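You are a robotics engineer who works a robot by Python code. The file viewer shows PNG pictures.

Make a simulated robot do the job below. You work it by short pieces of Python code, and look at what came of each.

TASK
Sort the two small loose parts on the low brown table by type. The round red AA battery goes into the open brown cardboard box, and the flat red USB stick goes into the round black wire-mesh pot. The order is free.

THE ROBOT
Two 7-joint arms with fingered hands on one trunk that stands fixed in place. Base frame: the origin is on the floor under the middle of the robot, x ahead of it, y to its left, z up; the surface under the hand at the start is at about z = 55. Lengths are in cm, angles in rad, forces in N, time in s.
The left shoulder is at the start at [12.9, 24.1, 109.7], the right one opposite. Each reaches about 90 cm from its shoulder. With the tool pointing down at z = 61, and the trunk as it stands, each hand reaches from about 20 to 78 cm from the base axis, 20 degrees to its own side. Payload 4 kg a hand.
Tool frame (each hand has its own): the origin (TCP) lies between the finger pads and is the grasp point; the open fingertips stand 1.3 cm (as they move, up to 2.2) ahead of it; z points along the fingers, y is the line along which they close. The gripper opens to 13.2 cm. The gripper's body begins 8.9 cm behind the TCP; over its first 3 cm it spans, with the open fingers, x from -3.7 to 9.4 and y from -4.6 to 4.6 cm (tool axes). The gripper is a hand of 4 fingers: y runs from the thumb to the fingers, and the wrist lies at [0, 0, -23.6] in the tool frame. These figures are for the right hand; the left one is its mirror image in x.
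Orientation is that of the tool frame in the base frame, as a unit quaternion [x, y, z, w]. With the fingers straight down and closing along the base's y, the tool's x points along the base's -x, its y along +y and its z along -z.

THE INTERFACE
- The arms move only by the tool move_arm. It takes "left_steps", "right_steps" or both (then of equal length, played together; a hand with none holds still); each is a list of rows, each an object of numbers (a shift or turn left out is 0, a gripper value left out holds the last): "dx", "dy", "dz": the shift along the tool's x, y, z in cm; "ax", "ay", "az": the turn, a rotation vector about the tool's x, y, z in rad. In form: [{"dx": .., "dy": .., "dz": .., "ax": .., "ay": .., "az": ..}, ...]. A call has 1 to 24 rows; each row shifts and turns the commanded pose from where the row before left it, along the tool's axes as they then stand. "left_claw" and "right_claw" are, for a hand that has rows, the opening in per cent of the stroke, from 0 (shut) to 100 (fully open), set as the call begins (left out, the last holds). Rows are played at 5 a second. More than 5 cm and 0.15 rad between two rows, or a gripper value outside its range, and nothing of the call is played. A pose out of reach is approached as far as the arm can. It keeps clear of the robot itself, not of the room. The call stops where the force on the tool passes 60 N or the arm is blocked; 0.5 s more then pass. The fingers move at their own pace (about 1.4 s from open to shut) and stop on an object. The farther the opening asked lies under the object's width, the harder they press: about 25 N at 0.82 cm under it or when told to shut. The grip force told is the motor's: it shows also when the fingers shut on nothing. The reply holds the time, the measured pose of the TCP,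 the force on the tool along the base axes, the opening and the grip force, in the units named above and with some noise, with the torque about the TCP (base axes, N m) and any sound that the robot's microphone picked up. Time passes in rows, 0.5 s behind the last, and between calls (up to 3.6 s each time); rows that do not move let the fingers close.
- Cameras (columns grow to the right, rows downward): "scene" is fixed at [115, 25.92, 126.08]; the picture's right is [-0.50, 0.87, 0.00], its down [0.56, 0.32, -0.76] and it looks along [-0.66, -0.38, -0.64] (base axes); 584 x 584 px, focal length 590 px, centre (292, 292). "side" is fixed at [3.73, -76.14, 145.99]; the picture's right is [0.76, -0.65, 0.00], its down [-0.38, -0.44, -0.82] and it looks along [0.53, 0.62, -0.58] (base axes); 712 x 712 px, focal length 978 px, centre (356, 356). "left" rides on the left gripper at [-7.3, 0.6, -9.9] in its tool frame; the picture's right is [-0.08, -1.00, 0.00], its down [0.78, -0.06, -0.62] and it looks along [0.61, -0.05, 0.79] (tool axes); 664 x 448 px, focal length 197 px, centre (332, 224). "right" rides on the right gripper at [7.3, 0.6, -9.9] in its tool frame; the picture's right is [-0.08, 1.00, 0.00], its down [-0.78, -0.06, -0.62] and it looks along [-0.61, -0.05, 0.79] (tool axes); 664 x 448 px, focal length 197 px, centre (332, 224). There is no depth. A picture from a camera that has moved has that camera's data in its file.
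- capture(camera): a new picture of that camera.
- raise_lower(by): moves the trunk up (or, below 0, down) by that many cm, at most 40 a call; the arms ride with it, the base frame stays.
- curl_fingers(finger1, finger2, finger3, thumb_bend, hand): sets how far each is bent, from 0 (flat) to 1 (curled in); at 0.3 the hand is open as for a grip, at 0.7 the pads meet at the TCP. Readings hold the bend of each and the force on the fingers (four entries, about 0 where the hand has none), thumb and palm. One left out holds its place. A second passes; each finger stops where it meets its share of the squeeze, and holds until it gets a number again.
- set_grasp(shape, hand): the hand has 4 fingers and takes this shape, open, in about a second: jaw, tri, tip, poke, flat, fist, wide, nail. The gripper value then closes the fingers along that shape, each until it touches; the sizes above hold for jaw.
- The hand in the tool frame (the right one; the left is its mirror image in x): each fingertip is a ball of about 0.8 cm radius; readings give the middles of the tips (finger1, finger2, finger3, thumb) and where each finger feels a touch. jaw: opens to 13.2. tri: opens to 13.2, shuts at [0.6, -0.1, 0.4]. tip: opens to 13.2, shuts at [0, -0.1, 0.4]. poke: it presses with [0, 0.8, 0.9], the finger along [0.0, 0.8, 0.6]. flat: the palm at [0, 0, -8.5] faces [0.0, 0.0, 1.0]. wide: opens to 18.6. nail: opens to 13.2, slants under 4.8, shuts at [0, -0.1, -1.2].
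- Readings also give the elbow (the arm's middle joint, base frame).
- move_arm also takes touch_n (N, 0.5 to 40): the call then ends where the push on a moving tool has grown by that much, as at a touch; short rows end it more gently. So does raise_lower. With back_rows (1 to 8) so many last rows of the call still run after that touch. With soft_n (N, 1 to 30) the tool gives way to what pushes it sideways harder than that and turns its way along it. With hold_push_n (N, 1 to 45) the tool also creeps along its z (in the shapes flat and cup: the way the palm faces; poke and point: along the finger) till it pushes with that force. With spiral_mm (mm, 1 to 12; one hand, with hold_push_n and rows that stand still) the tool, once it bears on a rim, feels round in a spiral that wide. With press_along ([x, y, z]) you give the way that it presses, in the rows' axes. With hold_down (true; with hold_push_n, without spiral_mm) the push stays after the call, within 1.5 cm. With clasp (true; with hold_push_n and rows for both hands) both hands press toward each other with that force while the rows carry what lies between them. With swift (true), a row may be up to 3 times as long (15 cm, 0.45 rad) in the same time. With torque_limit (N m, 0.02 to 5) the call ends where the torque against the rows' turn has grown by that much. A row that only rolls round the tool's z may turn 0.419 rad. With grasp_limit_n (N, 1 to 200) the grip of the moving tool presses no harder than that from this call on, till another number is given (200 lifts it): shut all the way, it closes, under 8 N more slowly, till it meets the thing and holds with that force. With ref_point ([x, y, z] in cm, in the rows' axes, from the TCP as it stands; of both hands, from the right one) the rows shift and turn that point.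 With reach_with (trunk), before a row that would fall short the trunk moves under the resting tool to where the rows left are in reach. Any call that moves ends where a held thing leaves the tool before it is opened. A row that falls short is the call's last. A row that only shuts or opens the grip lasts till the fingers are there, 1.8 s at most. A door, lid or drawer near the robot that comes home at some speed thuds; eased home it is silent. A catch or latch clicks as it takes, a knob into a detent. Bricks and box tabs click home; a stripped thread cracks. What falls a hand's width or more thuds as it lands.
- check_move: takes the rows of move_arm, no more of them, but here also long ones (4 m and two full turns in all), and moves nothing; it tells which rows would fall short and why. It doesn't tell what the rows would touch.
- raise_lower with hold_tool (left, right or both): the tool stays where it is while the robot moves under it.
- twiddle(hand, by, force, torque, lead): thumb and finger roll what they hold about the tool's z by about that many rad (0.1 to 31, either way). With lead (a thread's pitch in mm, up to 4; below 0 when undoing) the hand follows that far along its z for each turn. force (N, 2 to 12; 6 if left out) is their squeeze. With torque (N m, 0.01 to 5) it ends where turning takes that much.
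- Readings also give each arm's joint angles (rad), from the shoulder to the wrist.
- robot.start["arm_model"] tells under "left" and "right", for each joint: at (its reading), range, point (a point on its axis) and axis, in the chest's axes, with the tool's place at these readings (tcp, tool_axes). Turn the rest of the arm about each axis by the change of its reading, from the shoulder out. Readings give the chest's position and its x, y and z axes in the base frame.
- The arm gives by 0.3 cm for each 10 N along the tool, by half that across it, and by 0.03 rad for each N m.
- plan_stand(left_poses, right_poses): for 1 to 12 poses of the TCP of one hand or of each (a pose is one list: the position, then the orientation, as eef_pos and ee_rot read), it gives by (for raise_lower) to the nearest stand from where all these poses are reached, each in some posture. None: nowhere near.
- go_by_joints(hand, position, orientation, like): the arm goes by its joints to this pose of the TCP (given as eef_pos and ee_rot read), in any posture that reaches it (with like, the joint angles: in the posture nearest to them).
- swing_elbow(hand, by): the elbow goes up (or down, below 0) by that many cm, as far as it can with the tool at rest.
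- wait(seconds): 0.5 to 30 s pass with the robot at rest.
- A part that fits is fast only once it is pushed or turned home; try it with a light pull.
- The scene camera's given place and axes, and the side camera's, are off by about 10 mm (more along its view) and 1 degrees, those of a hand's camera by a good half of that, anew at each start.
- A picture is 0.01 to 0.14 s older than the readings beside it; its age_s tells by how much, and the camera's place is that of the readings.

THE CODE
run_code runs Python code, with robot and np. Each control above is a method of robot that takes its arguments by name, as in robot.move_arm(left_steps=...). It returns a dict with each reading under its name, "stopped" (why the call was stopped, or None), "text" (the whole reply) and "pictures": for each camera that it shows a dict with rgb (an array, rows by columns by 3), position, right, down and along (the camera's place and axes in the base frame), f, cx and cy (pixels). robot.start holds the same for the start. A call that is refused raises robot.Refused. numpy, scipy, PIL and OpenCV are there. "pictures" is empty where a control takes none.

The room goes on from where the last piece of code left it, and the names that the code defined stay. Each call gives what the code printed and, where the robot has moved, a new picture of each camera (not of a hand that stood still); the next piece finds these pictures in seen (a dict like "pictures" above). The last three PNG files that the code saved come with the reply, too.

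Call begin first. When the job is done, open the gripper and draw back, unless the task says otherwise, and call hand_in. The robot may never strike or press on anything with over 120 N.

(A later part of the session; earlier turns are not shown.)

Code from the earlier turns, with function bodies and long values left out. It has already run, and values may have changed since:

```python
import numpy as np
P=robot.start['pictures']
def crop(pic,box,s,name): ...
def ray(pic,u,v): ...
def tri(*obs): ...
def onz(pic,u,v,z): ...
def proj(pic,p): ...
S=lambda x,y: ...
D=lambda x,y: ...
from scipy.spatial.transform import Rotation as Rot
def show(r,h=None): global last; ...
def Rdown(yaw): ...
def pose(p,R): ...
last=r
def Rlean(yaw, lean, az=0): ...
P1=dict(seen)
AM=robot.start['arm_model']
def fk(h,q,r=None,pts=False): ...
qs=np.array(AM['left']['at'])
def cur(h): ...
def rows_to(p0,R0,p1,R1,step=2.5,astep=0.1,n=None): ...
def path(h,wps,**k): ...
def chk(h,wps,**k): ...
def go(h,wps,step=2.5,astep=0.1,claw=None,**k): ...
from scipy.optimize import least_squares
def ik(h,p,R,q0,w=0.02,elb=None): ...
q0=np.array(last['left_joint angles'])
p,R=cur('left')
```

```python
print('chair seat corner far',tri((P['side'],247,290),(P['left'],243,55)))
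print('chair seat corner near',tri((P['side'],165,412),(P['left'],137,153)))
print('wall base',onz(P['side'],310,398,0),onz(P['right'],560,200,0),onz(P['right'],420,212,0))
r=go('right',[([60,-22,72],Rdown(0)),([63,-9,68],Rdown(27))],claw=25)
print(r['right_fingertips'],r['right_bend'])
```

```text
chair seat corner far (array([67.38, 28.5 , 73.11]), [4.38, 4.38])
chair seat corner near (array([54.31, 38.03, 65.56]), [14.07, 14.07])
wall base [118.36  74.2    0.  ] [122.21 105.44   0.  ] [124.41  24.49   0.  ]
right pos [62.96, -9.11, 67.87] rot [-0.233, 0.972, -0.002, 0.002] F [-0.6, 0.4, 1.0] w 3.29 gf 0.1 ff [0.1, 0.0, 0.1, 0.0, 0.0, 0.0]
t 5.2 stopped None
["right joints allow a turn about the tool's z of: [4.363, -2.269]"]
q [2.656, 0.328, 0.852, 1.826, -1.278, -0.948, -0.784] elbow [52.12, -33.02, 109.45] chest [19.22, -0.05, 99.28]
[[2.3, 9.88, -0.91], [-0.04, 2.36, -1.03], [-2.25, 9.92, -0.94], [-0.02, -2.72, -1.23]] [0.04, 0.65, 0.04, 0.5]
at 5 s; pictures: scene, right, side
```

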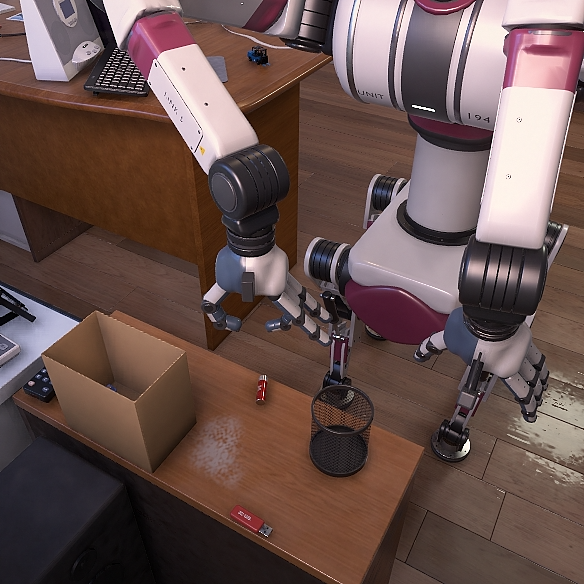

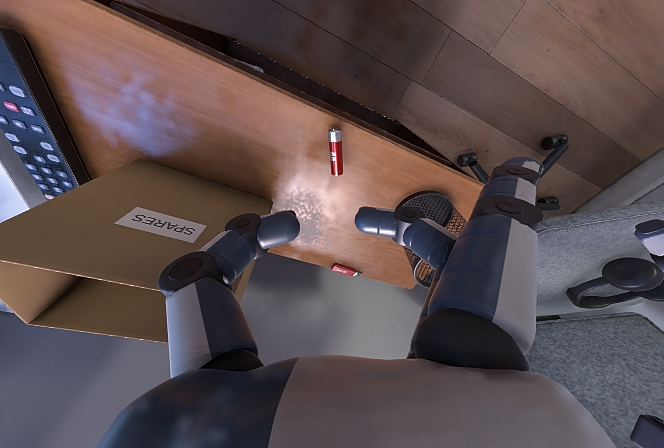

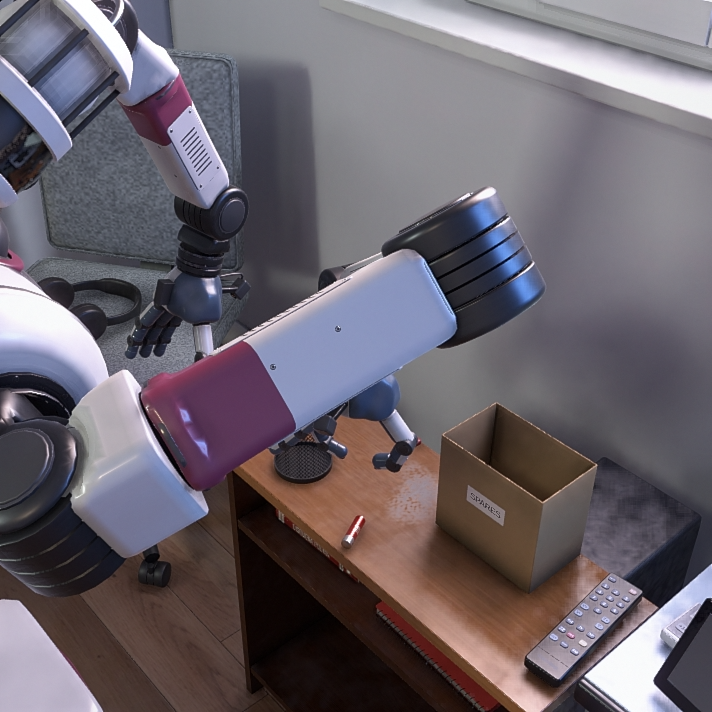

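```python
P2=dict(seen)
print('chair',onz(P['side'],247,290,48),onz(P['side'],165,412,48),onz(P['left'],243,55,48),onz(P['left'],137,153,48))
crop(P2['right'],(240,100,440,290),6,'a.png')
p,R=cur('right')
for t in last['right_fingertips']: print(t,proj(P2['right'],p+R.apply(t)),proj(P2['scene'],p+R.apply(t)),proj(P2['side'],p+R.apply(t)))
r=go('right',[([63,-8.8,60],Rdown(27))])
```

```text
chair [92.59 59.13 48.  ] [60.74 37.08 48.  ] [64.59 40.24 48.  ] [41.13 73.84 48.  ]
[2.3, 9.88, -0.91] (np.float64(531.8), np.float64(176.3)) (np.float64(331.0), np.float64(308.4)) (np.float64(283.2), np.float64(442.4))
[-0.04, 2.36, -1.03] (np.float64(373.3), np.float64(224.9)) (np.float64(278.5), np.float64(316.6)) (np.float64(347.6), np.float64(445.0))
[-2.25, 9.92, -0.94] (np.float64(493.0), np.float64(244.5)) (np.float64(331.2), np.float64(329.8)) (np.float64(298.7), np.float64(420.2))
[-0.02, -2.72, -1.23] (np.float64(284.7), np.float64(232.0)) (np.float64(243.1), np.float64(314.1)) (np.float64(386.8), np.float64(454.3))
right pos [63.07, -8.87, 59.98] rot [-0.233, 0.972, 0.002, -0.001] F [1.0, -0.3, -0.3] w 3.29 gf 0.1 ff [0.0, 0.1, 0.0, 0.1, 0.1, 0.1]
t 6.5 stopped None
["right joints allow a turn about the tool's z of: [4.538, -2.269]"]
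q [2.499, 0.265, 0.784, 1.738, -1.384, -0.833, -0.744] elbow [53.75, -31.06, 104.46] chest [19.18, -0.1, 99.25]
at 6 s; pictures: scene, right, side, a.png
```

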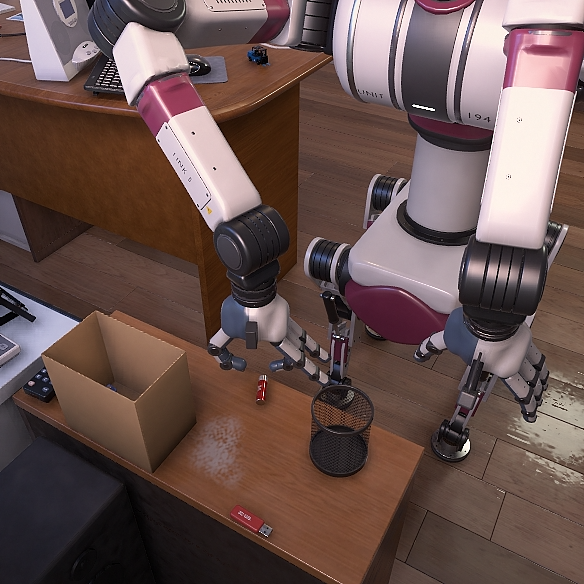

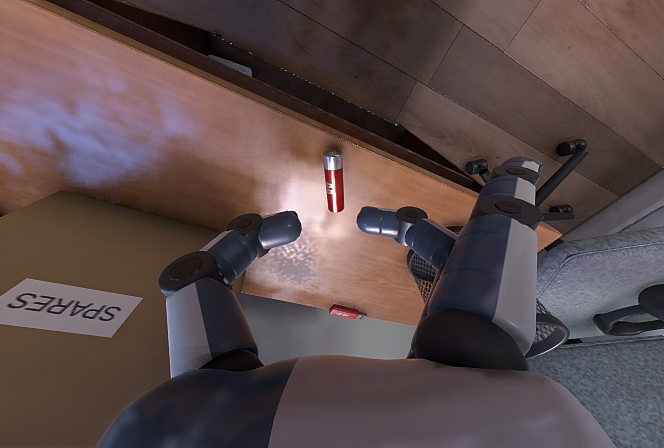

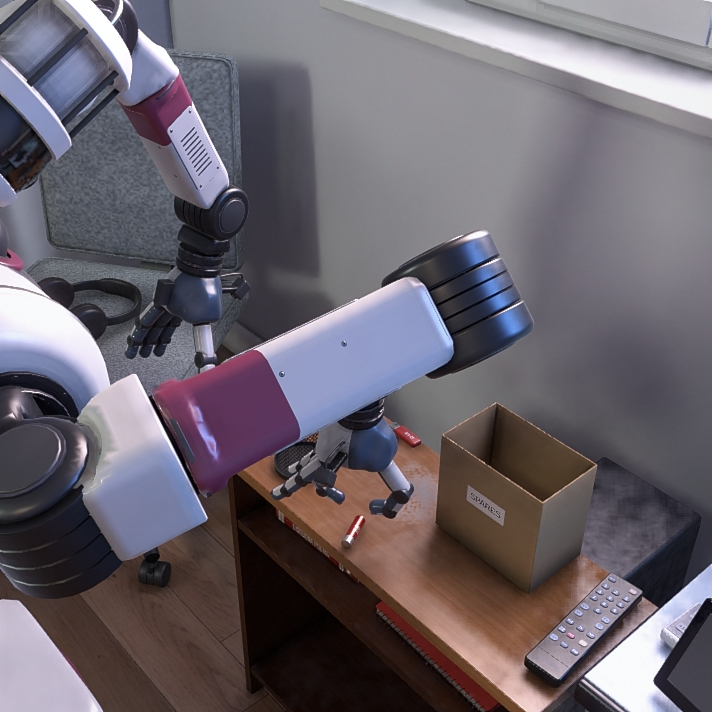

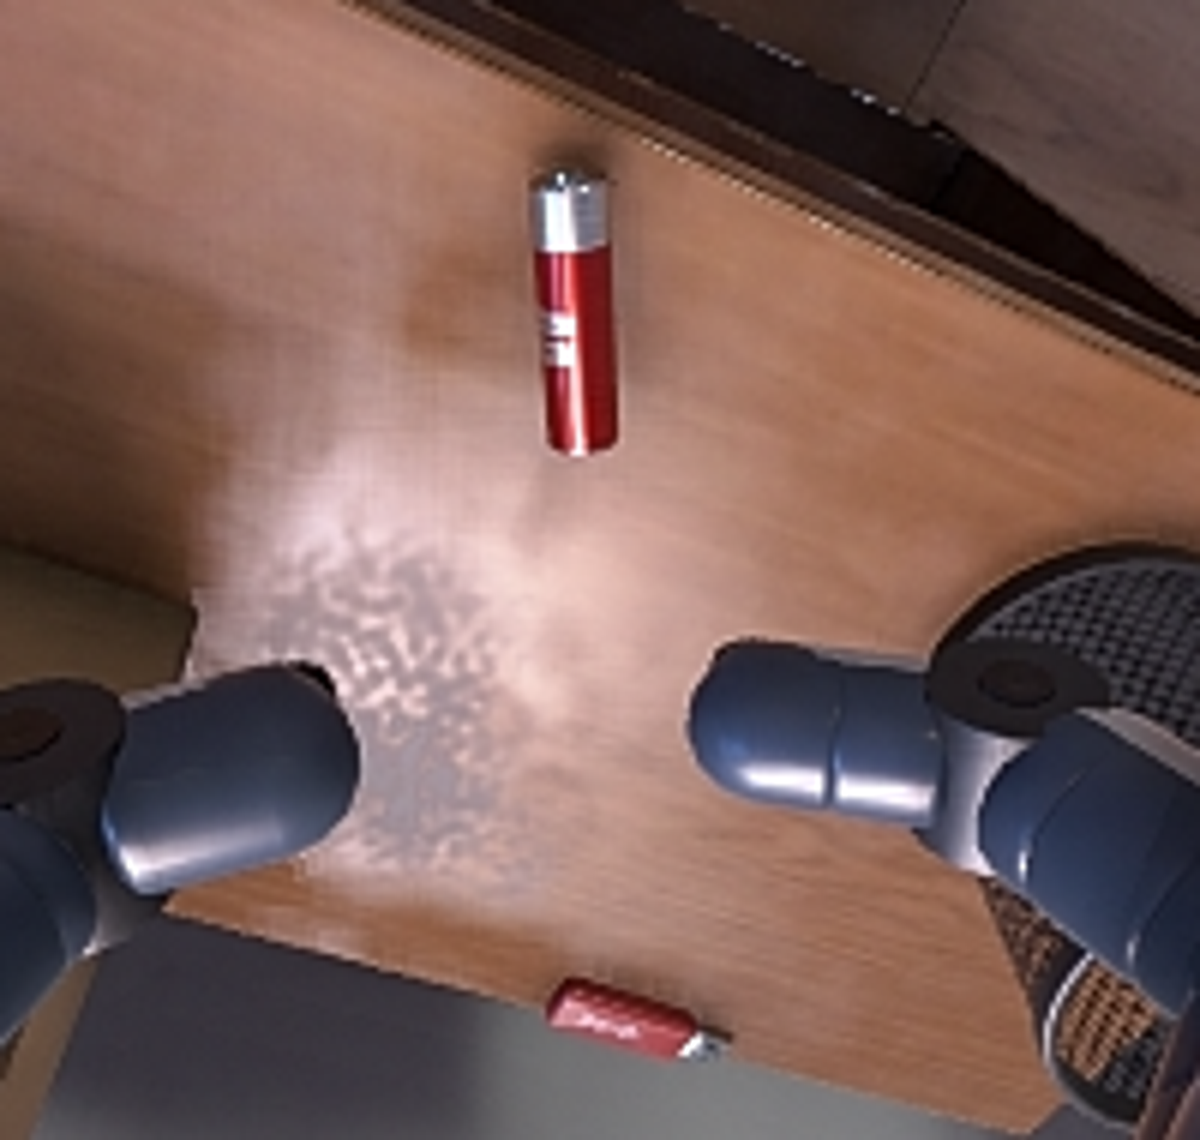

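```python
P3=dict(seen);r3=last
crop(P3['right'],(240,130,440,330),6,'a.png')
crop(P3['scene'],(190,300,390,440),6,'b.png')
crop(P3['side'],(260,410,460,560),6,'c.png')
p,R=cur('right')
for t in last['right_fingertips']: print(t,*[tuple(map(float,proj(P3[c],p+R.apply(t)))) for c in ['right','scene','side']])
```

```text
[2.3, 9.88, -0.91] (530.8, 177.8) (329.9, 347.1) (285.4, 488.2)
[0.0, 2.4, -1.1] (373.9, 226.3) (280.4, 355.4) (347.0, 491.2)
[-2.25, 9.92, -0.94] (492.4, 245.4) (330.0, 368.9) (300.4, 465.7)
[0.04, -2.63, -1.2] (286.2, 232.2) (247.4, 353.5) (384.3, 501.6)
at 6 s; pictures: a.png, b.png, c.png
```

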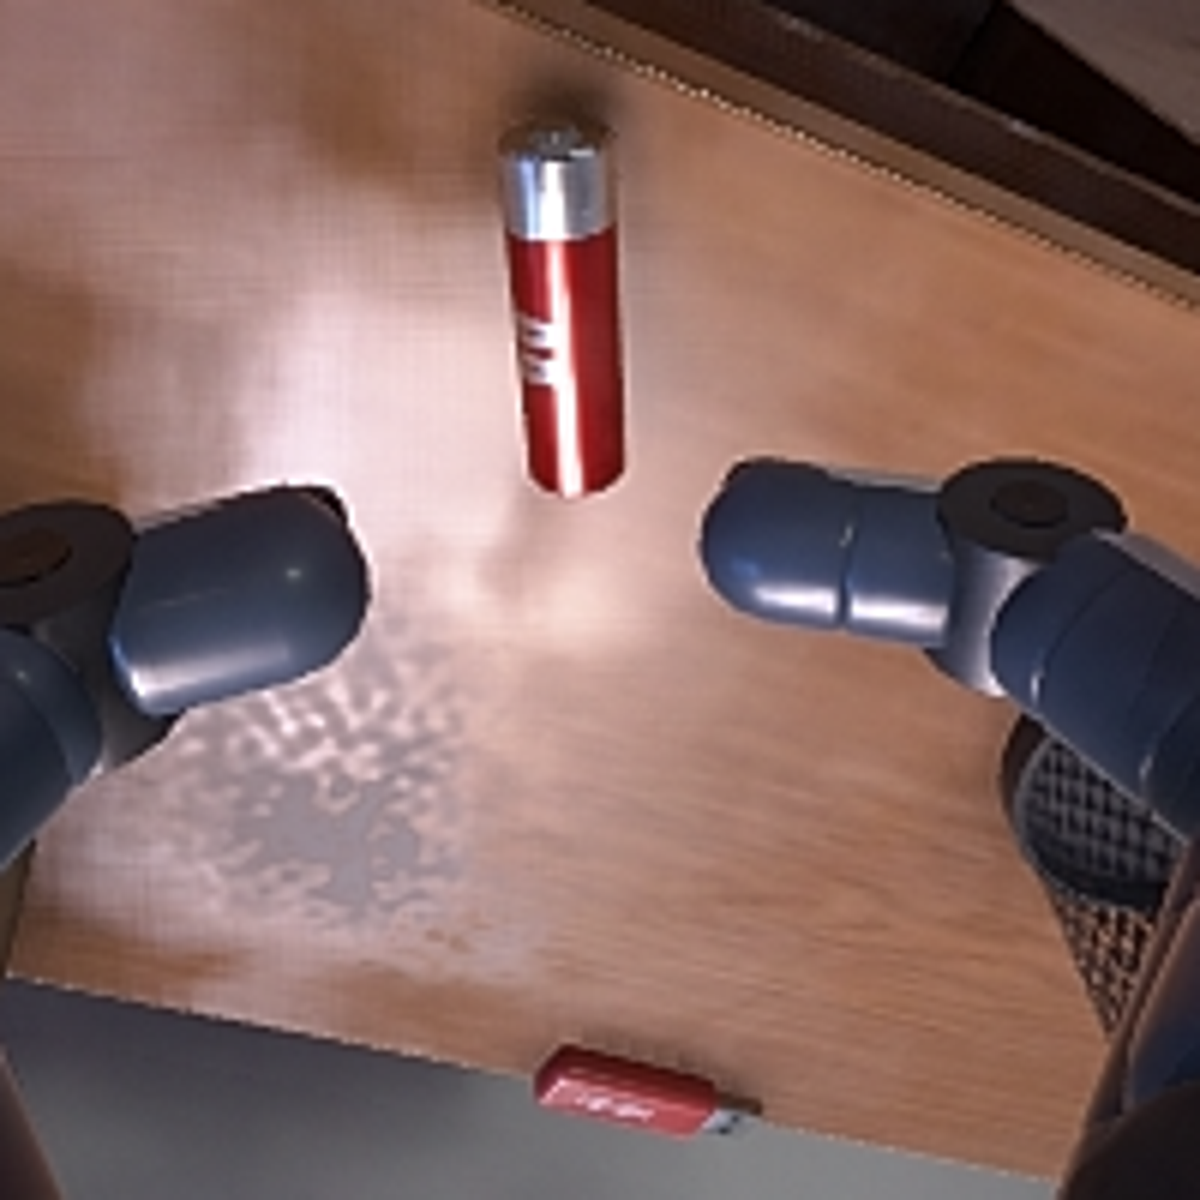

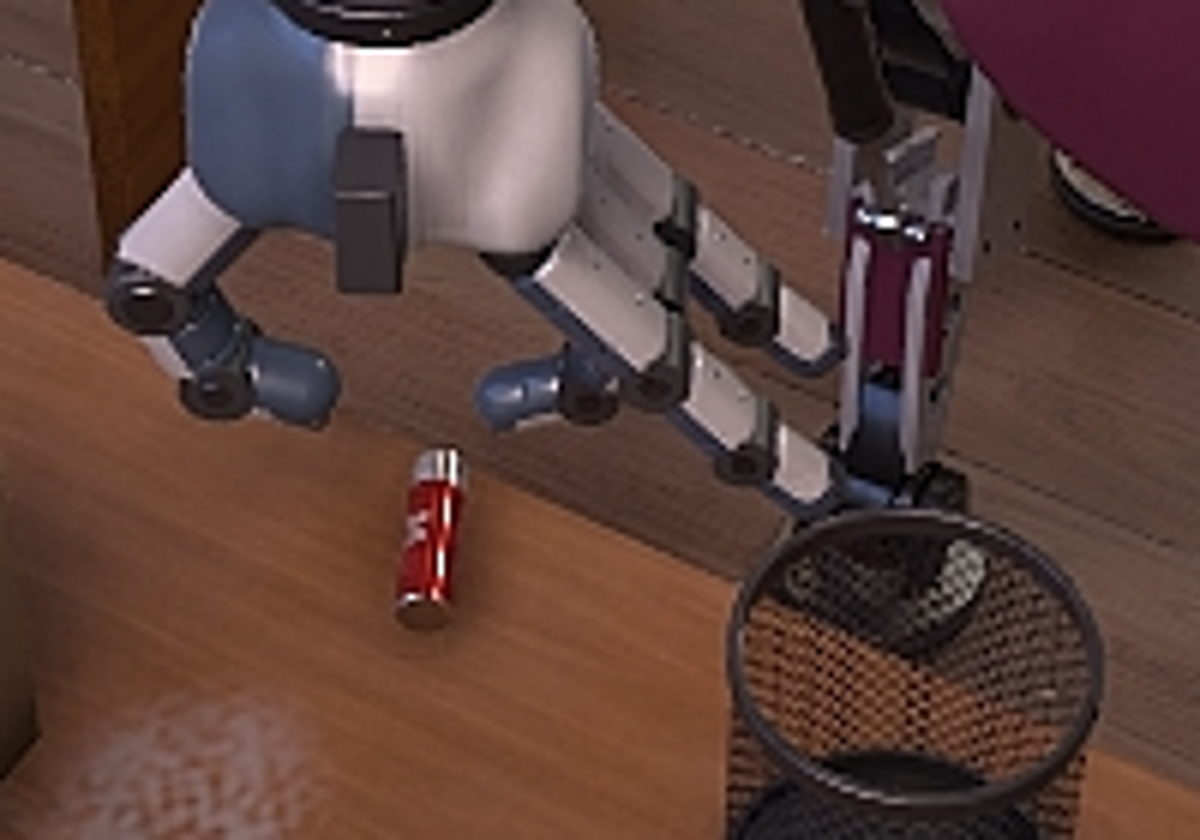

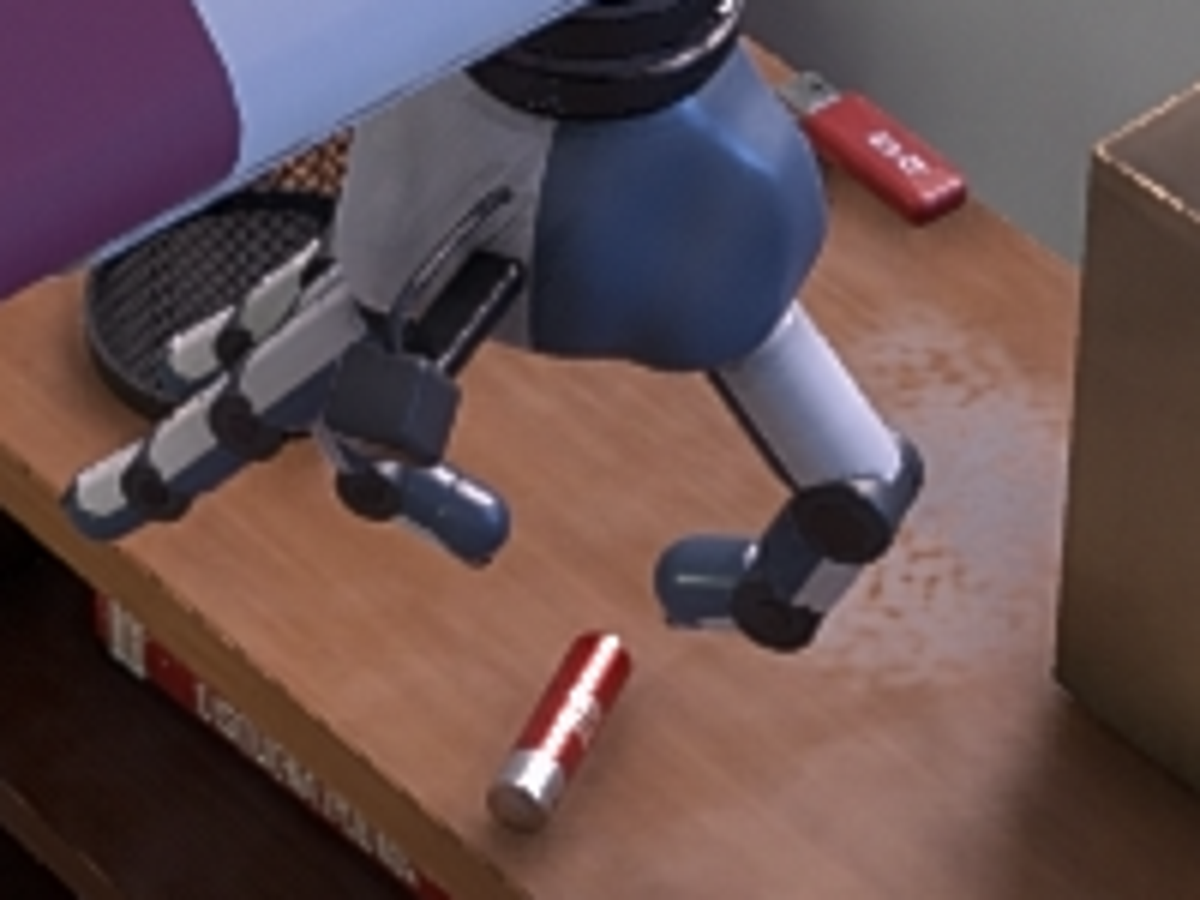

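```python
cams=['scene','side','right','left']
OBS=[];FIX={}
def ob(name,cam,Pd,u,v,s=1.0): OBS.append((name,cam,Pd[cam],u,v,s))
def C(x0,y0,s): return lambda x,y:(x0+x/s,y0+y/s)
sS=C(0,290,3);sD=C(200,370,3);sR=C(230,80,4);sL=C(330,0,4);s2=C(240,100,6);s3=C(240,130,6);s3S=C(190,300,6);s3D=C(260,410,6)
ob('bs','right',P3,*s3(555,138));ob('br','right',P3,*s3(577,473))
ob('bs','right',P2,*s2(570,180));ob('br','right',P2,*s2(583,445))
ob('bs','right',P,*sR(698,162));ob('br','right',P,*sR(727,247))
ob('bs','left',P,*sL(578,408));ob('br','left',P,*sL(581,302))
ob('bs','scene',P,*s3S(442,465));ob('br','scene',P,*s3S(422,611))
ob('bs','side',P,*s3D(518,803));ob('br','side',P,*s3D(605,652))
p,R=cur('right');FIX['f2']=p+R.apply([-.02,2.38,-1.07]);FIX['th']=p+R.apply([0,-2.67,-1.21])
ob('f2','right',P3,*s3(778,542));ob('th','right',P3,*s3(280,578))
ob('f2','scene',P,*s3S(506,394));ob('th','scene',P,*s3S(305,383))
ob('f2','side',P,*s3D(474,520));ob('th','side',P,*s3D(697,578))
for n,a,b,c in [('btnl',(557,185),(728,195),(662,508)),('btnr',(288,62),(1030,398),(330,531)),('btfr',(127,192),(1190,285),(356,678)),('btfl',(405,337),(890,100),(643,658)),('bbnl',(590,398),(708,459),(598,376))]:
    ob(n,'scene',P,*sS(*a));ob(n,'side',P,*sD(*b));ob(n,'right',P,*sR(*c))
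ob('btnl','left',P,*sL(1195,18));ob('bbnl','left',P,*sL(803,103));ob('bbnl','right',P2,*s2(196,604))
ob('bbnr','side',P,*sD(988,668));ob('bbnr','right',P,*sR(345,395));ob('bbnr','right',P2,139,158,1.5);ob('bbnr','right',P3,61,191,1.5)
ob('tnl','scene',P,*sS(1272,474));ob('tnl','side',P,*sD(63,241));ob('tnl','left',P,*sL(78,386));ob('tnl','right',P,*sR(1218,88));ob('tnl','left',P1,378,68,1.5)
ob('tnr','scene',P,*sS(347,61));ob('tnr','left',P,*sL(1108,476));ob('tnr','right',P,*sR(99,190))
ob('tfl','side',P,*sD(428,52));ob('tfl','right',P2,*s2(1040,1132));ob('tfl','right',P1,604,315,1.5)
ob('pt','scene',P,*sS(1028,360));ob('pt','side',P,*sD(306,125));ob('pt','left',P,*sL(385,211),2);ob('pt','right',P,*sR(1088,298),2)
ob('um','scene',P,*sS(811,727));ob('um','side',P,*sD(576,160));ob('um','right',P3,*s3(745,1118),2)
ob('ur','scene',P,*sS(703,658));ob('ur','side',P,*sD(652,215));ob('ur','right',P3,*s3(550,1075),2)
def corr(pic,c):
    B=np.array([pic['right'],pic['down'],pic['along']]).T
    B2=B@Rot.from_rotvec(c[3:]).as_matrix()
    d=dict(pic);d['position']=np.array(pic['position'])+B@c[:3];d['right'],d['down'],d['along']=B2.T
    return d
def prj(pic,p):
    q=np.array(p)-pic['position'];z=q@pic['along']
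    return np.array([pic['cx']+pic['f']*(q@pic['right'])/z,pic['cy']+pic['f']*(q@pic['down'])/z])
def BA(verbose=True):
    global CC,PT
    names=sorted({o[0] for o in OBS}-set(FIX))
    x0=np.concatenate([np.zeros(24)]+[tri(*[(o[2],o[3],o[4]) for o in OBS if o[0]==n])[0] for n in names])
    sig=np.array([[1,1,1.5,.017,.017,.017]]*2+[[.4,.4,.5,.01,.01,.01]]*2).ravel()
    def f(x):
        pts={n:x[24+3*i:27+3*i] for i,n in enumerate(names)};pts.update(FIX)
        e=[(prj(corr(o[2],x[6*cams.index(o[1]):][:6]),pts[o[0]])-o[3:5])/o[5] for o in OBS]
        return np.concatenate(e+[x[:24]/sig])
    s=least_squares(f,x0,loss='soft_l1')
    CC={c:s.x[6*i:6*i+6] for i,c in enumerate(cams)};PT={n:s.x[24+3*i:27+3*i] for i,n in enumerate(names)}
    e=f(s.x)[:-24].reshape(-1,2)
    print('rms',np.sqrt((e**2).mean()).round(2),[(o[0],o[1],x.round(1).tolist()) for o,x in zip(OBS,e) if np.abs(x).max()>1.5])
    for c in cams: print(c,CC[c].round(3))
    for n in names: print(n,PT[n].round(2))
BA()
def cp(Pd,c): return corr(Pd[c],CC[c])
r=robot.set_grasp(shape='jaw',hand='right');show(r,'right')
r=robot.move_arm(right_steps=[{}]*6,right_claw=25);show(r,'right');print(r['right_fingertips'])
```

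```text
rms 0.4 []
scene [ 0.23  -0.634  1.821  0.008  0.006 -0.005]
side [ 0.058  0.132 -0.248  0.007  0.008 -0.003]
right [ 0.047  0.321 -0.624 -0.003  0.004  0.007]
left [ 0.38  -0.201 -0.805 -0.006 -0.003  0.003]
bbnl [ 72.66 -13.83  54.95]
bbnr [ 72.58 -29.74  55.28]
br [65.22 -7.37 55.75]
bs [60.8  -9.56 55.69]
btfl [ 82.51 -13.75  69.77]
btfr [ 82.5  -29.55  69.87]
btnl [ 72.69 -13.77  69.76]
btnr [ 72.69 -29.65  69.88]
pt [66.79  6.63 64.25]
tfl [81.68 15.95 55.84]
tnl [59.73 16.77 54.65]
tnr [ 59.78 -41.5   54.77]
um [81.93  4.67 55.48]
ur [81.68 -0.91 55.63]
right pos [63.07, -8.89, 60.0] rot [-0.233, 0.972, 0.002, 0.0] F [0.5, 0.2, -0.8] w 13.11 gf 0.0 ff [0.1, 0.0, 0.0, 0.0, 0.0, 0.0]
t 7.4 stopped None
right pos [63.07, -8.89, 60.0] rot [-0.233, 0.972, 0.002, 0.0] F [0.4, 0.2, 0.8] w 3.22 gf 0.1 ff [0.1, 0.1, 0.0, 0.1, 0.0, 0.0]
t 10.7 stopped None
[[2.26, 2.49, 0.48], [0.02, 2.37, 0.46], [-2.33, 2.44, 0.51], [-0.04, -2.67, 0.38]]
at 11 s; pictures: scene, side
```

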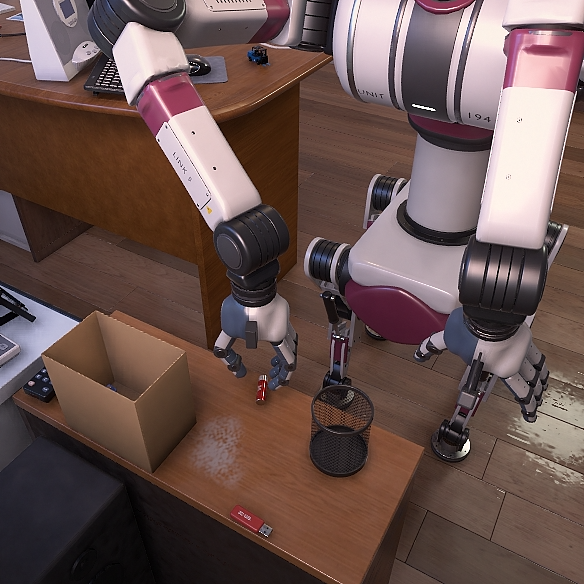

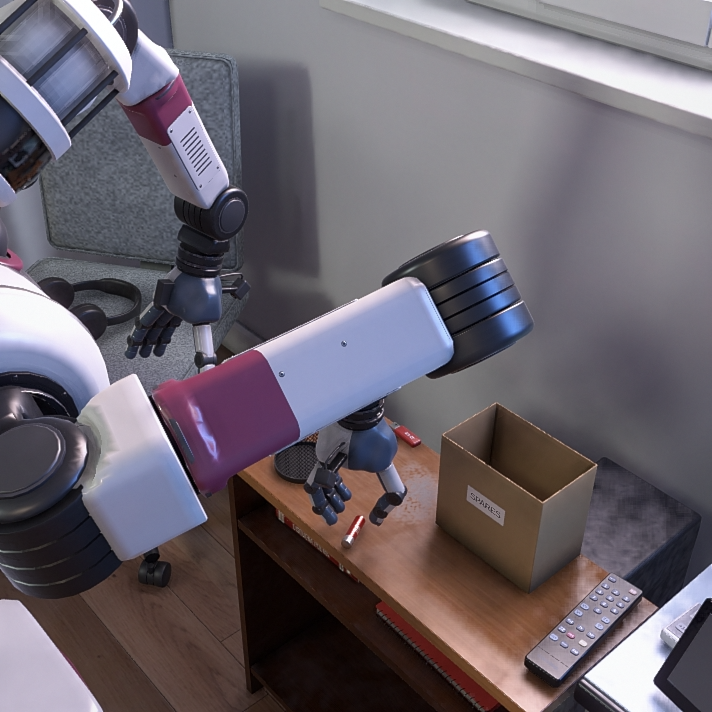

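```python
Rb=Rdown(26.4)
go('right',[([63.0,-8.47,57.6],Rb)],step=1.0)
r=go('right',[([63.0,-8.47,55.8],Rb)],step=0.2,touch_n=2.5)
print(r['right_fingertips'])
pic=robot.capture(camera='right')['pictures']['right'];crop(pic,(230,130,430,300),5,'a.png')
```

```text
right pos [62.9, -8.22, 57.64] rot [-0.228, 0.974, 0.002, -0.001] F [0.3, 0.4, 0.1] w 3.22 gf 0.2 ff [0.1, 0.0, 0.0, 0.0, 0.1, 0.0]
t 11.8 stopped None
["right joints allow a turn about the tool's z of: [4.538, -2.269]"]
q [2.435, 0.243, 0.778, 1.695, -1.421, -0.815, -0.721] elbow [54.44, -30.27, 102.45] chest [19.15, -0.06, 99.39]
right pos [63.1, -8.6, 56.54] rot [-0.229, 0.973, -0.003, 0.0] F [-0.1, 0.5, -0.3] w 3.45 gf 0.1 ff [0.1, 0.4, 0.0, 0.1, 0.0, 0.0]
t 14.0 stopped stopped in row 8 (right hand): the force on the tool changed by as much as was asked; the commanded pose now lies on the row's line, as far along as the tool got
["right joints allow a turn about the tool's z of: [4.363, -2.269]", "stopped in row 8 (right hand): the force on the tool changed by as much as was asked; the commanded pose now lies on the row's line, as far along as the tool got"]
q [2.416, 0.229, 0.761, 1.676, -1.435, -0.799, -0.714] elbow [54.42, -30.07, 101.81] chest [19.16, -0.06, 99.38]
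[[2.26, 2.49, 0.48], [0.02, 2.37, 0.46], [-2.33, 2.44, 0.51], [0.05, -2.57, 0.35]]
at 14 s; pictures: scene, right, side, a.png
```

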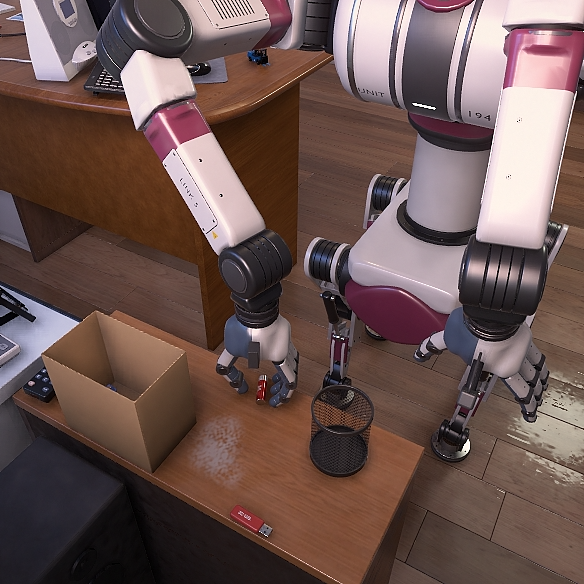

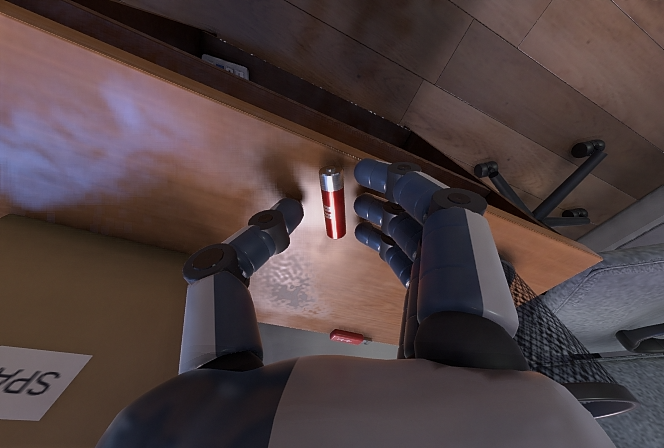

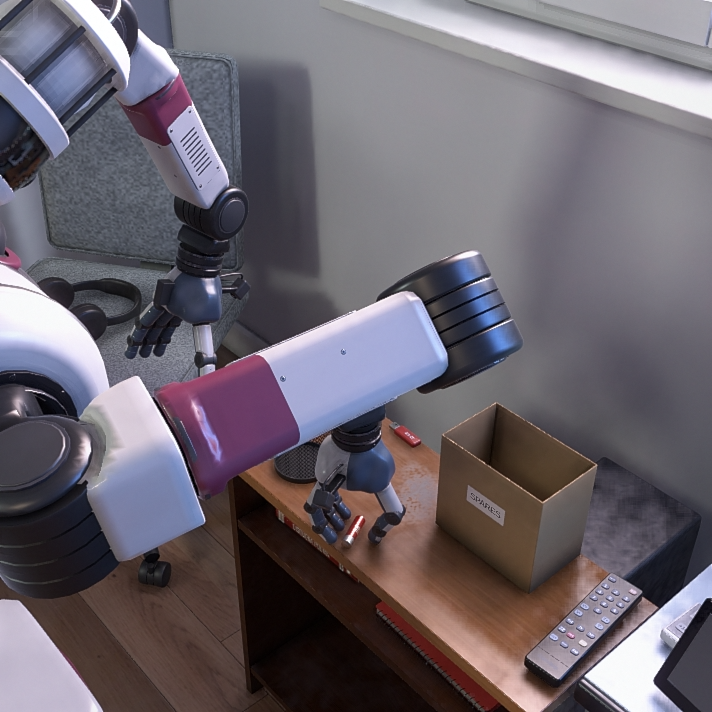

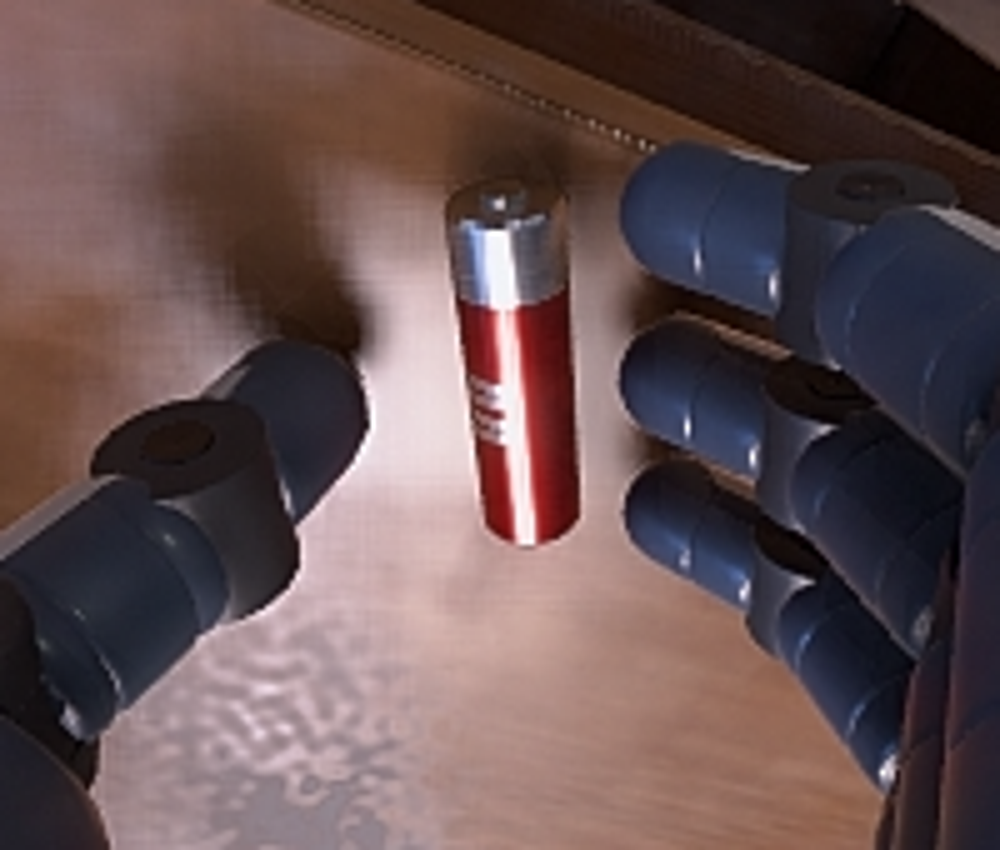

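```python
r=robot.move_arm(right_steps=[{'dy':0.2},{}]);show(r,'right')
r=robot.move_arm(right_steps=[{}]*10,right_claw=0,grasp_limit_n=6,hold_push_n=2);show(r,'right');print(r['text'])
pic=robot.capture(camera='right')['pictures']['right'];crop(pic,(230,130,430,300),5,'a.png')
```

```text
right pos [63.04, -8.43, 56.51] rot [-0.229, 0.973, -0.003, 0.0] F [0.2, 0.4, -0.8] w 3.48 gf 0.0 ff [0.0, 0.0, 0.0, 0.1, 0.1, 0.0]
t 14.4 stopped None
right pos [63.01, -8.42, 56.52] rot [-0.229, 0.973, -0.002, 0.001] F [0.2, 0.9, 1.7] w 1.03 gf 6.2 ff [1.4, 2.7, 1.4, 0.1, 5.2, 0.0]
t 18.3 stopped None
time_s: 18.3
left_eef_pos: [55.99, 20.53, 68.32]
left_ee_rot: [0.0, 0.985, -0.001, -0.175]
left_ft_force: [0.2, -0.1, -0.4]
left_mean force: [-0.15, 0.25, 0.19]
left_moment: [0.03, -0.01, 0.0]
left_grip_width: 13.17
left_gripper_force: 0.1
left_shape: jaw
left_bend: [0.3, 0.3, 0.3, 0.3]
left_finger forces: [0.0, 0.0, 0.0, 0.0, 0.0, 0.0]
left_fingertips: [[-2.28, 7.48, 0.56], [0.0, 7.34, 0.5], [2.3, 7.4, 0.51], [0.09, -7.6, 0.51]]
left_joint angles: [2.953, -0.218, -0.075, 1.868, 0.321, -0.798, 1.382]
left_elbow: [47.97, 16.96, 118.07]
right_eef_pos: [63.01, -8.42, 56.52]
right_ee_rot: [-0.229, 0.973, -0.002, 0.001]
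right_ft_force: [0.2, 0.9, 1.7]
right_mean force: [0.45, -0.18, 2.22]
right_moment: [-0.01, -0.01, 0.01]
right_grip_width: 1.03
right_gripper_force: 6.2
right_shape: jaw
right_bend: [0.68, 0.68, 0.68, 0.66]
right_finger forces: [1.4, 2.7, 1.4, 0.1, 5.2, 0.0]
right_fingertips: [[2.32, 1.09, 0.53], [-0.06, 1.16, 0.46], [-2.23, 1.09, 0.52], [0.06, -1.75, 0.44]]
right_touch: [[2.34, 0.43, 0.53], [-0.04, 0.45, 0.73], [-2.29, 0.32, 0.62], [0.02, -0.87, 0.58]]
right_joint angles: [2.417, 0.223, 0.759, 1.677, -1.435, -0.798, -0.709]
right_elbow: [54.8, -29.81, 102.06]
right joints allow a turn about the tool's z of: [4.363, -2.269]
trunk travel left (down, up): [-0.5, 34.6]
chest position: [19.15, -0.06, 99.38]
chest axes: [[0.7852, 0.0, -0.6193], [0.0, 1.0, 0.0], [0.6193, 0.0, 0.7852]]
at 18 s; pictures: scene, right, side, a.png
```

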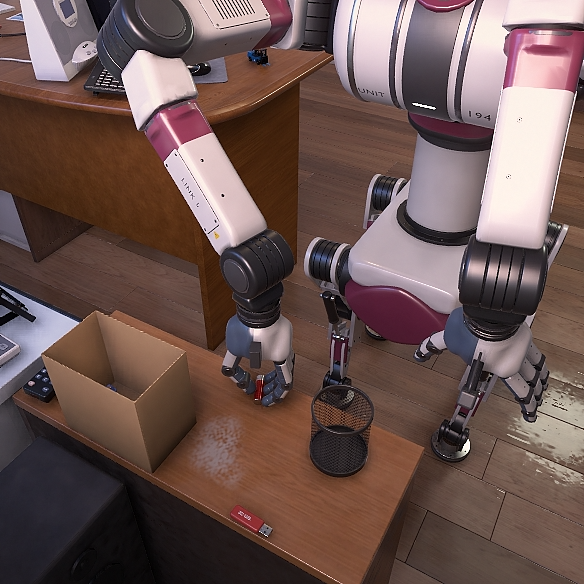

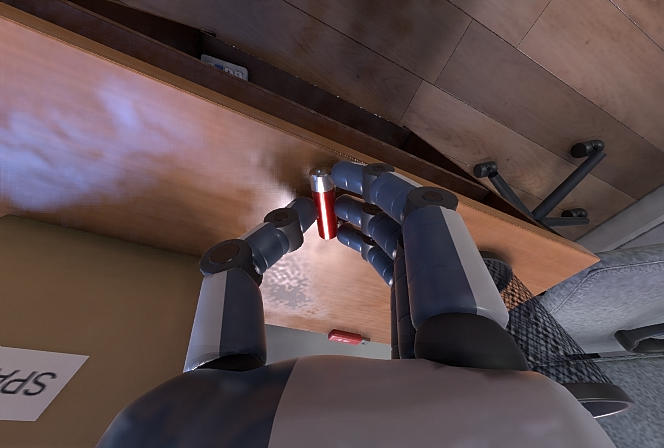

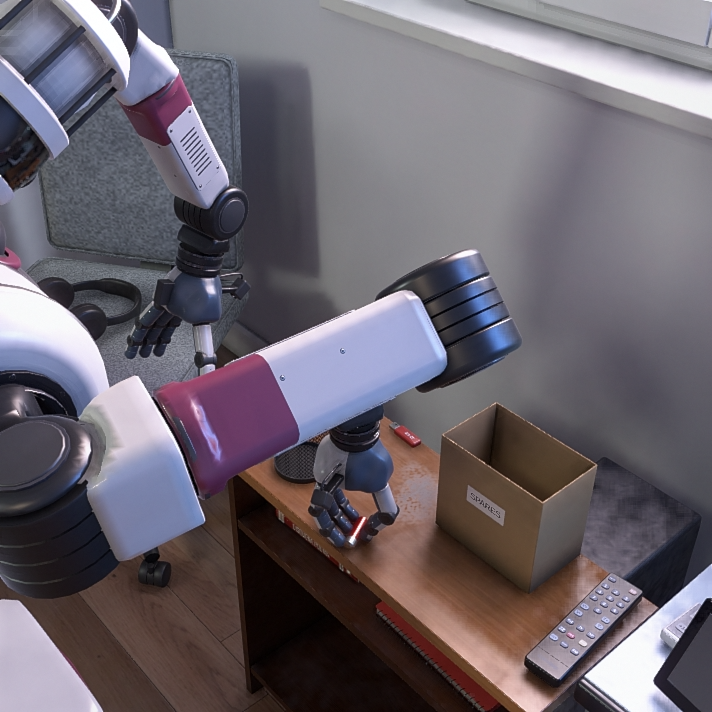

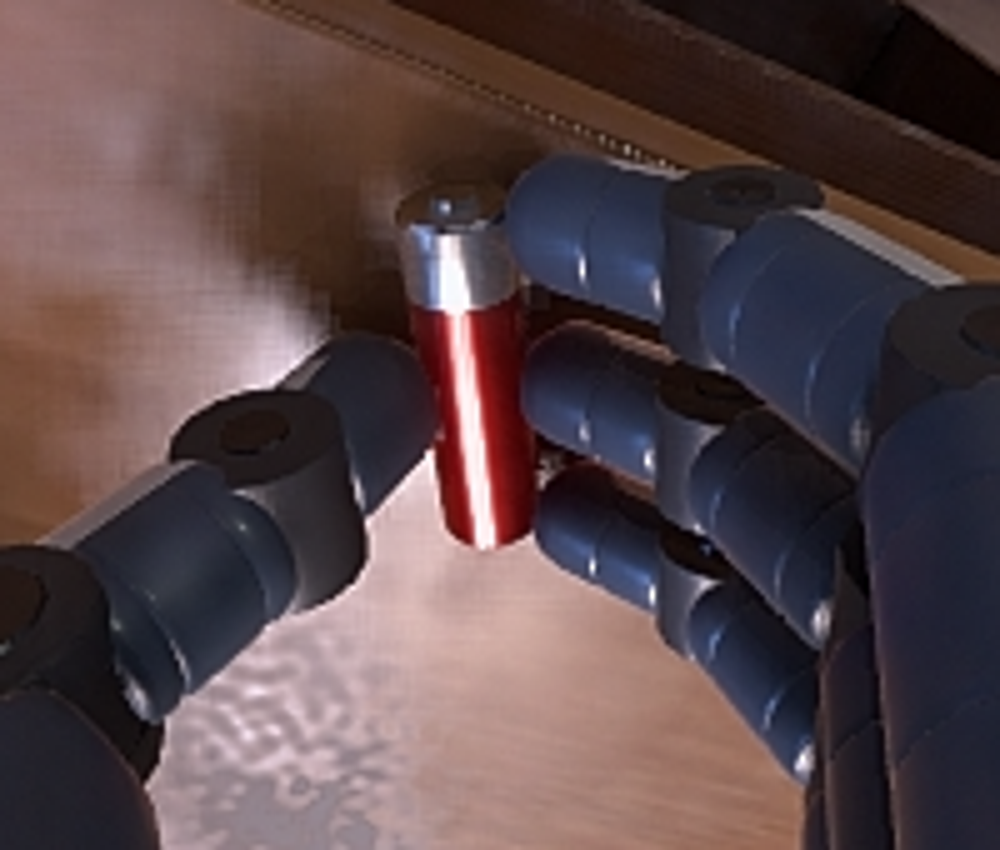

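```python
r=robot.move_arm(right_steps=[{'dz':-0.3}]*4);show(r,'right');print(r['right_fingertips'],r.get('right_touch'))
r=robot.wait(seconds=3);show(r,'right');print(r['right_fingertips'],r.get('right_touch'))
pic=robot.capture(camera='right')['pictures']['right'];crop(pic,(230,130,430,300),5,'a.png')
chk('right',[([65,-10,62],Rb),([66,-12,73],Rdown(10)),([77.4,-21.7,73],Rdown(0)),([77.4,-21.7,61.5],Rdown(0))])
```

```text
right pos [63.08, -8.33, 57.74] rot [-0.229, 0.973, -0.002, 0.002] F [-1.3, -0.4, -0.2] w 1.03 gf 5.3 ff [1.4, 2.1, 1.4, 0.0, 4.9, 0.1]
t 19.5 stopped None
[[2.32, 1.09, 0.53], [-0.06, 1.16, 0.46], [-2.23, 1.09, 0.52], [0.02, -1.55, 0.42]] [[2.32, 0.45, 0.62], [0.06, 0.42, 0.57], [-2.41, 0.31, 0.59], [0.03, -0.9, 0.64]]
right pos [63.07, -8.33, 57.7] rot [-0.228, 0.974, -0.003, 0.001] F [0.0, 0.7, -0.7] w 1.03 gf 6.5 ff [1.4, 2.2, 1.3, 0.0, 5.0, 0.0]
t 22.5 stopped None
[[2.32, 1.09, 0.53], [-0.06, 1.16, 0.46], [-2.23, 1.09, 0.52], [0.02, -1.55, 0.42]] [[2.29, 0.4, 0.63], [-0.02, 0.46, 0.56], [-2.34, 0.31, 0.58], [0.03, -0.91, 0.62]]
every row is in reach
right fingertips at the last pose, as now bent (base frame): [[75.1, -20.6, 60.8], [77.4, -20.6, 60.8], [79.7, -20.6, 60.8], [77.4, -23.3, 60.9]]
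at 22 s; pictures: scene, right, side, a.png
```

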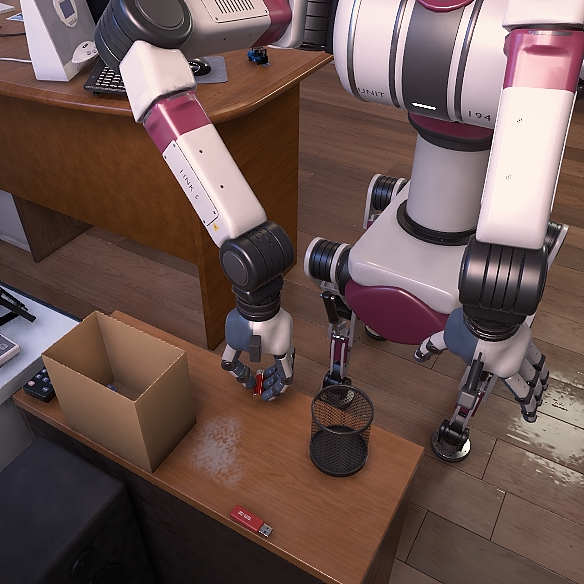

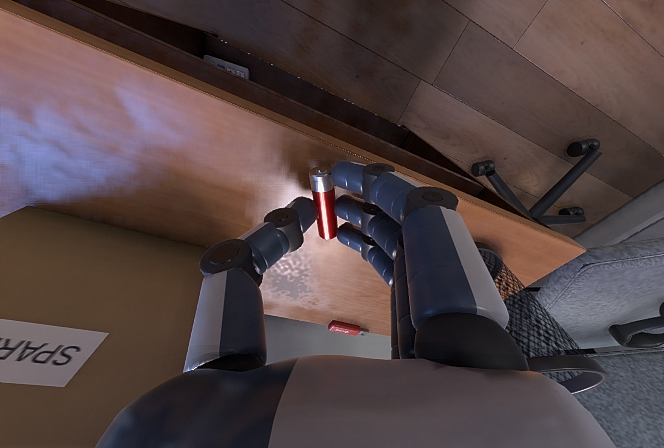

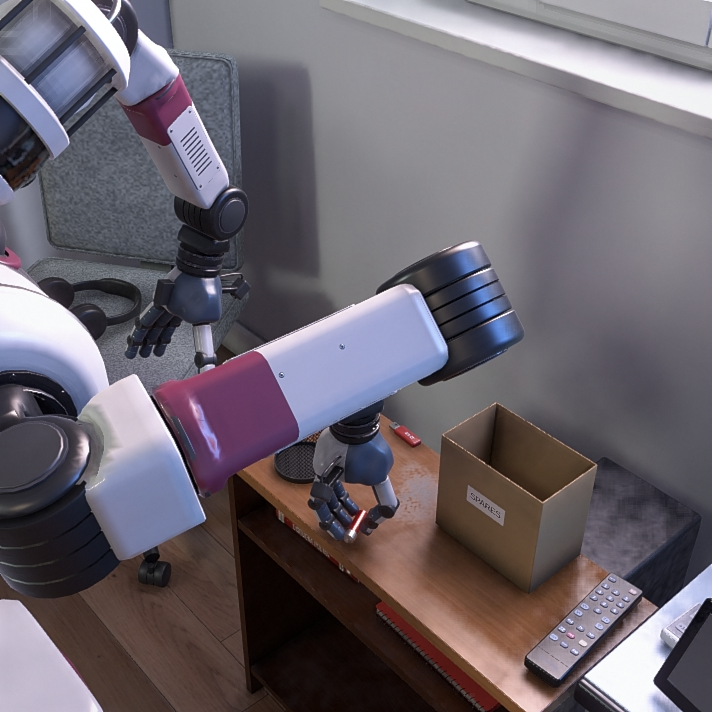

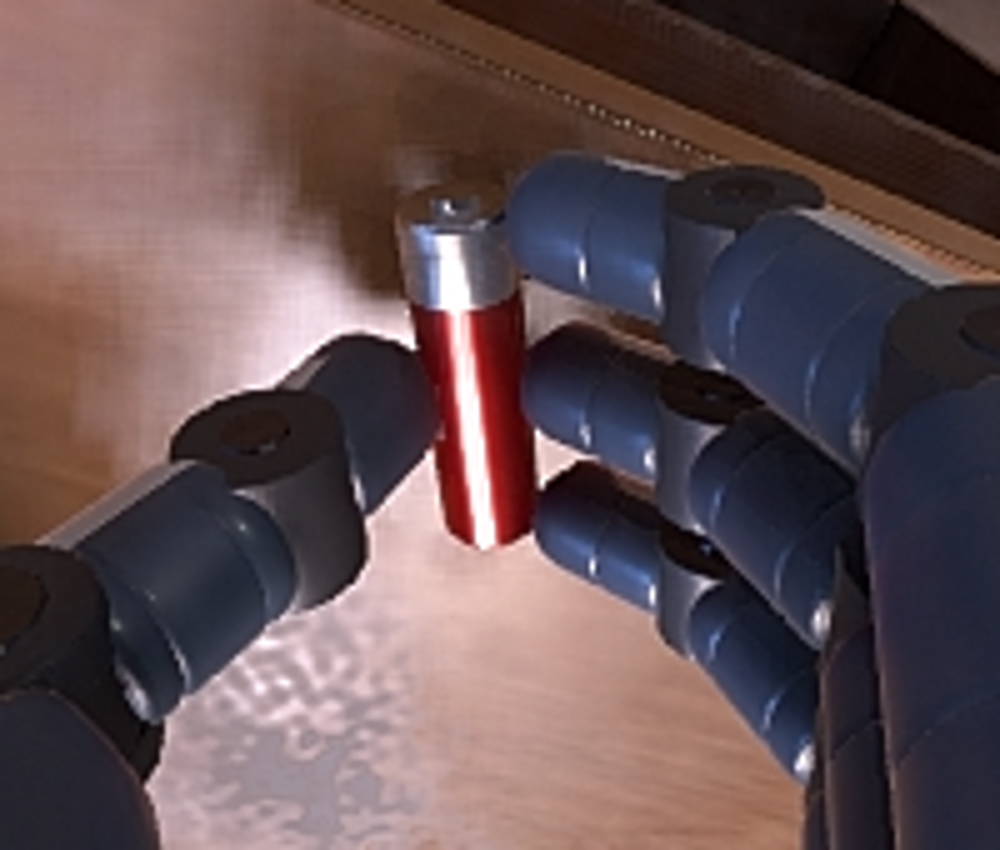

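```python
r=go('right',[([64.5,-9.5,62],Rb),([65,-11,73.5],Rdown(12))],step=1.5,astep=0.06)
print(r.get('right_touch'))
r=go('right',[([77.6,-21.5,73.5],Rdown(0))],step=1.5,astep=0.06)
print(r.get('right_touch'))
```

```text
right pos [65.05, -10.94, 73.47] rot [-0.105, 0.994, 0.001, -0.001] F [-0.3, -0.2, -0.5] w 0.91 gf 6.4 ff [1.2, 2.3, 1.2, 0.0, 4.7, 0.0]
t 25.3 stopped None
["right joints allow a turn about the tool's z of: [3.84, -2.443]"]
q [2.74, 0.387, 0.871, 1.78, -1.152, -1.035, -0.672] elbow [50.58, -34.88, 111.95] chest [19.17, -0.07, 99.38]
[[2.29, 0.45, 0.6], [0.03, 0.48, 0.61], [-2.26, 0.43, 0.6], [0.01, -0.92, 0.61]]
right pos [77.64, -21.59, 73.51] rot [-0.002, 1.0, -0.002, 0.0] F [-0.1, -0.4, 0.4] w 0.91 gf 5.6 ff [1.4, 2.3, 1.4, 0.1, 4.9, 0.1]
t 27.9 stopped None
["right joints allow a turn about the tool's z of: [4.712, -2.094]"]
q [2.588, 0.426, 0.855, 1.25, -1.051, -1.183, -0.974] elbow [51.26, -36.27, 107.71] chest [19.04, 0.02, 99.59]
[[2.34, 0.36, 0.6], [-0.01, 0.42, 0.62], [-2.39, 0.55, 0.59], [0.05, -0.91, 0.58]]
at 28 s; pictures: scene, right, side
```

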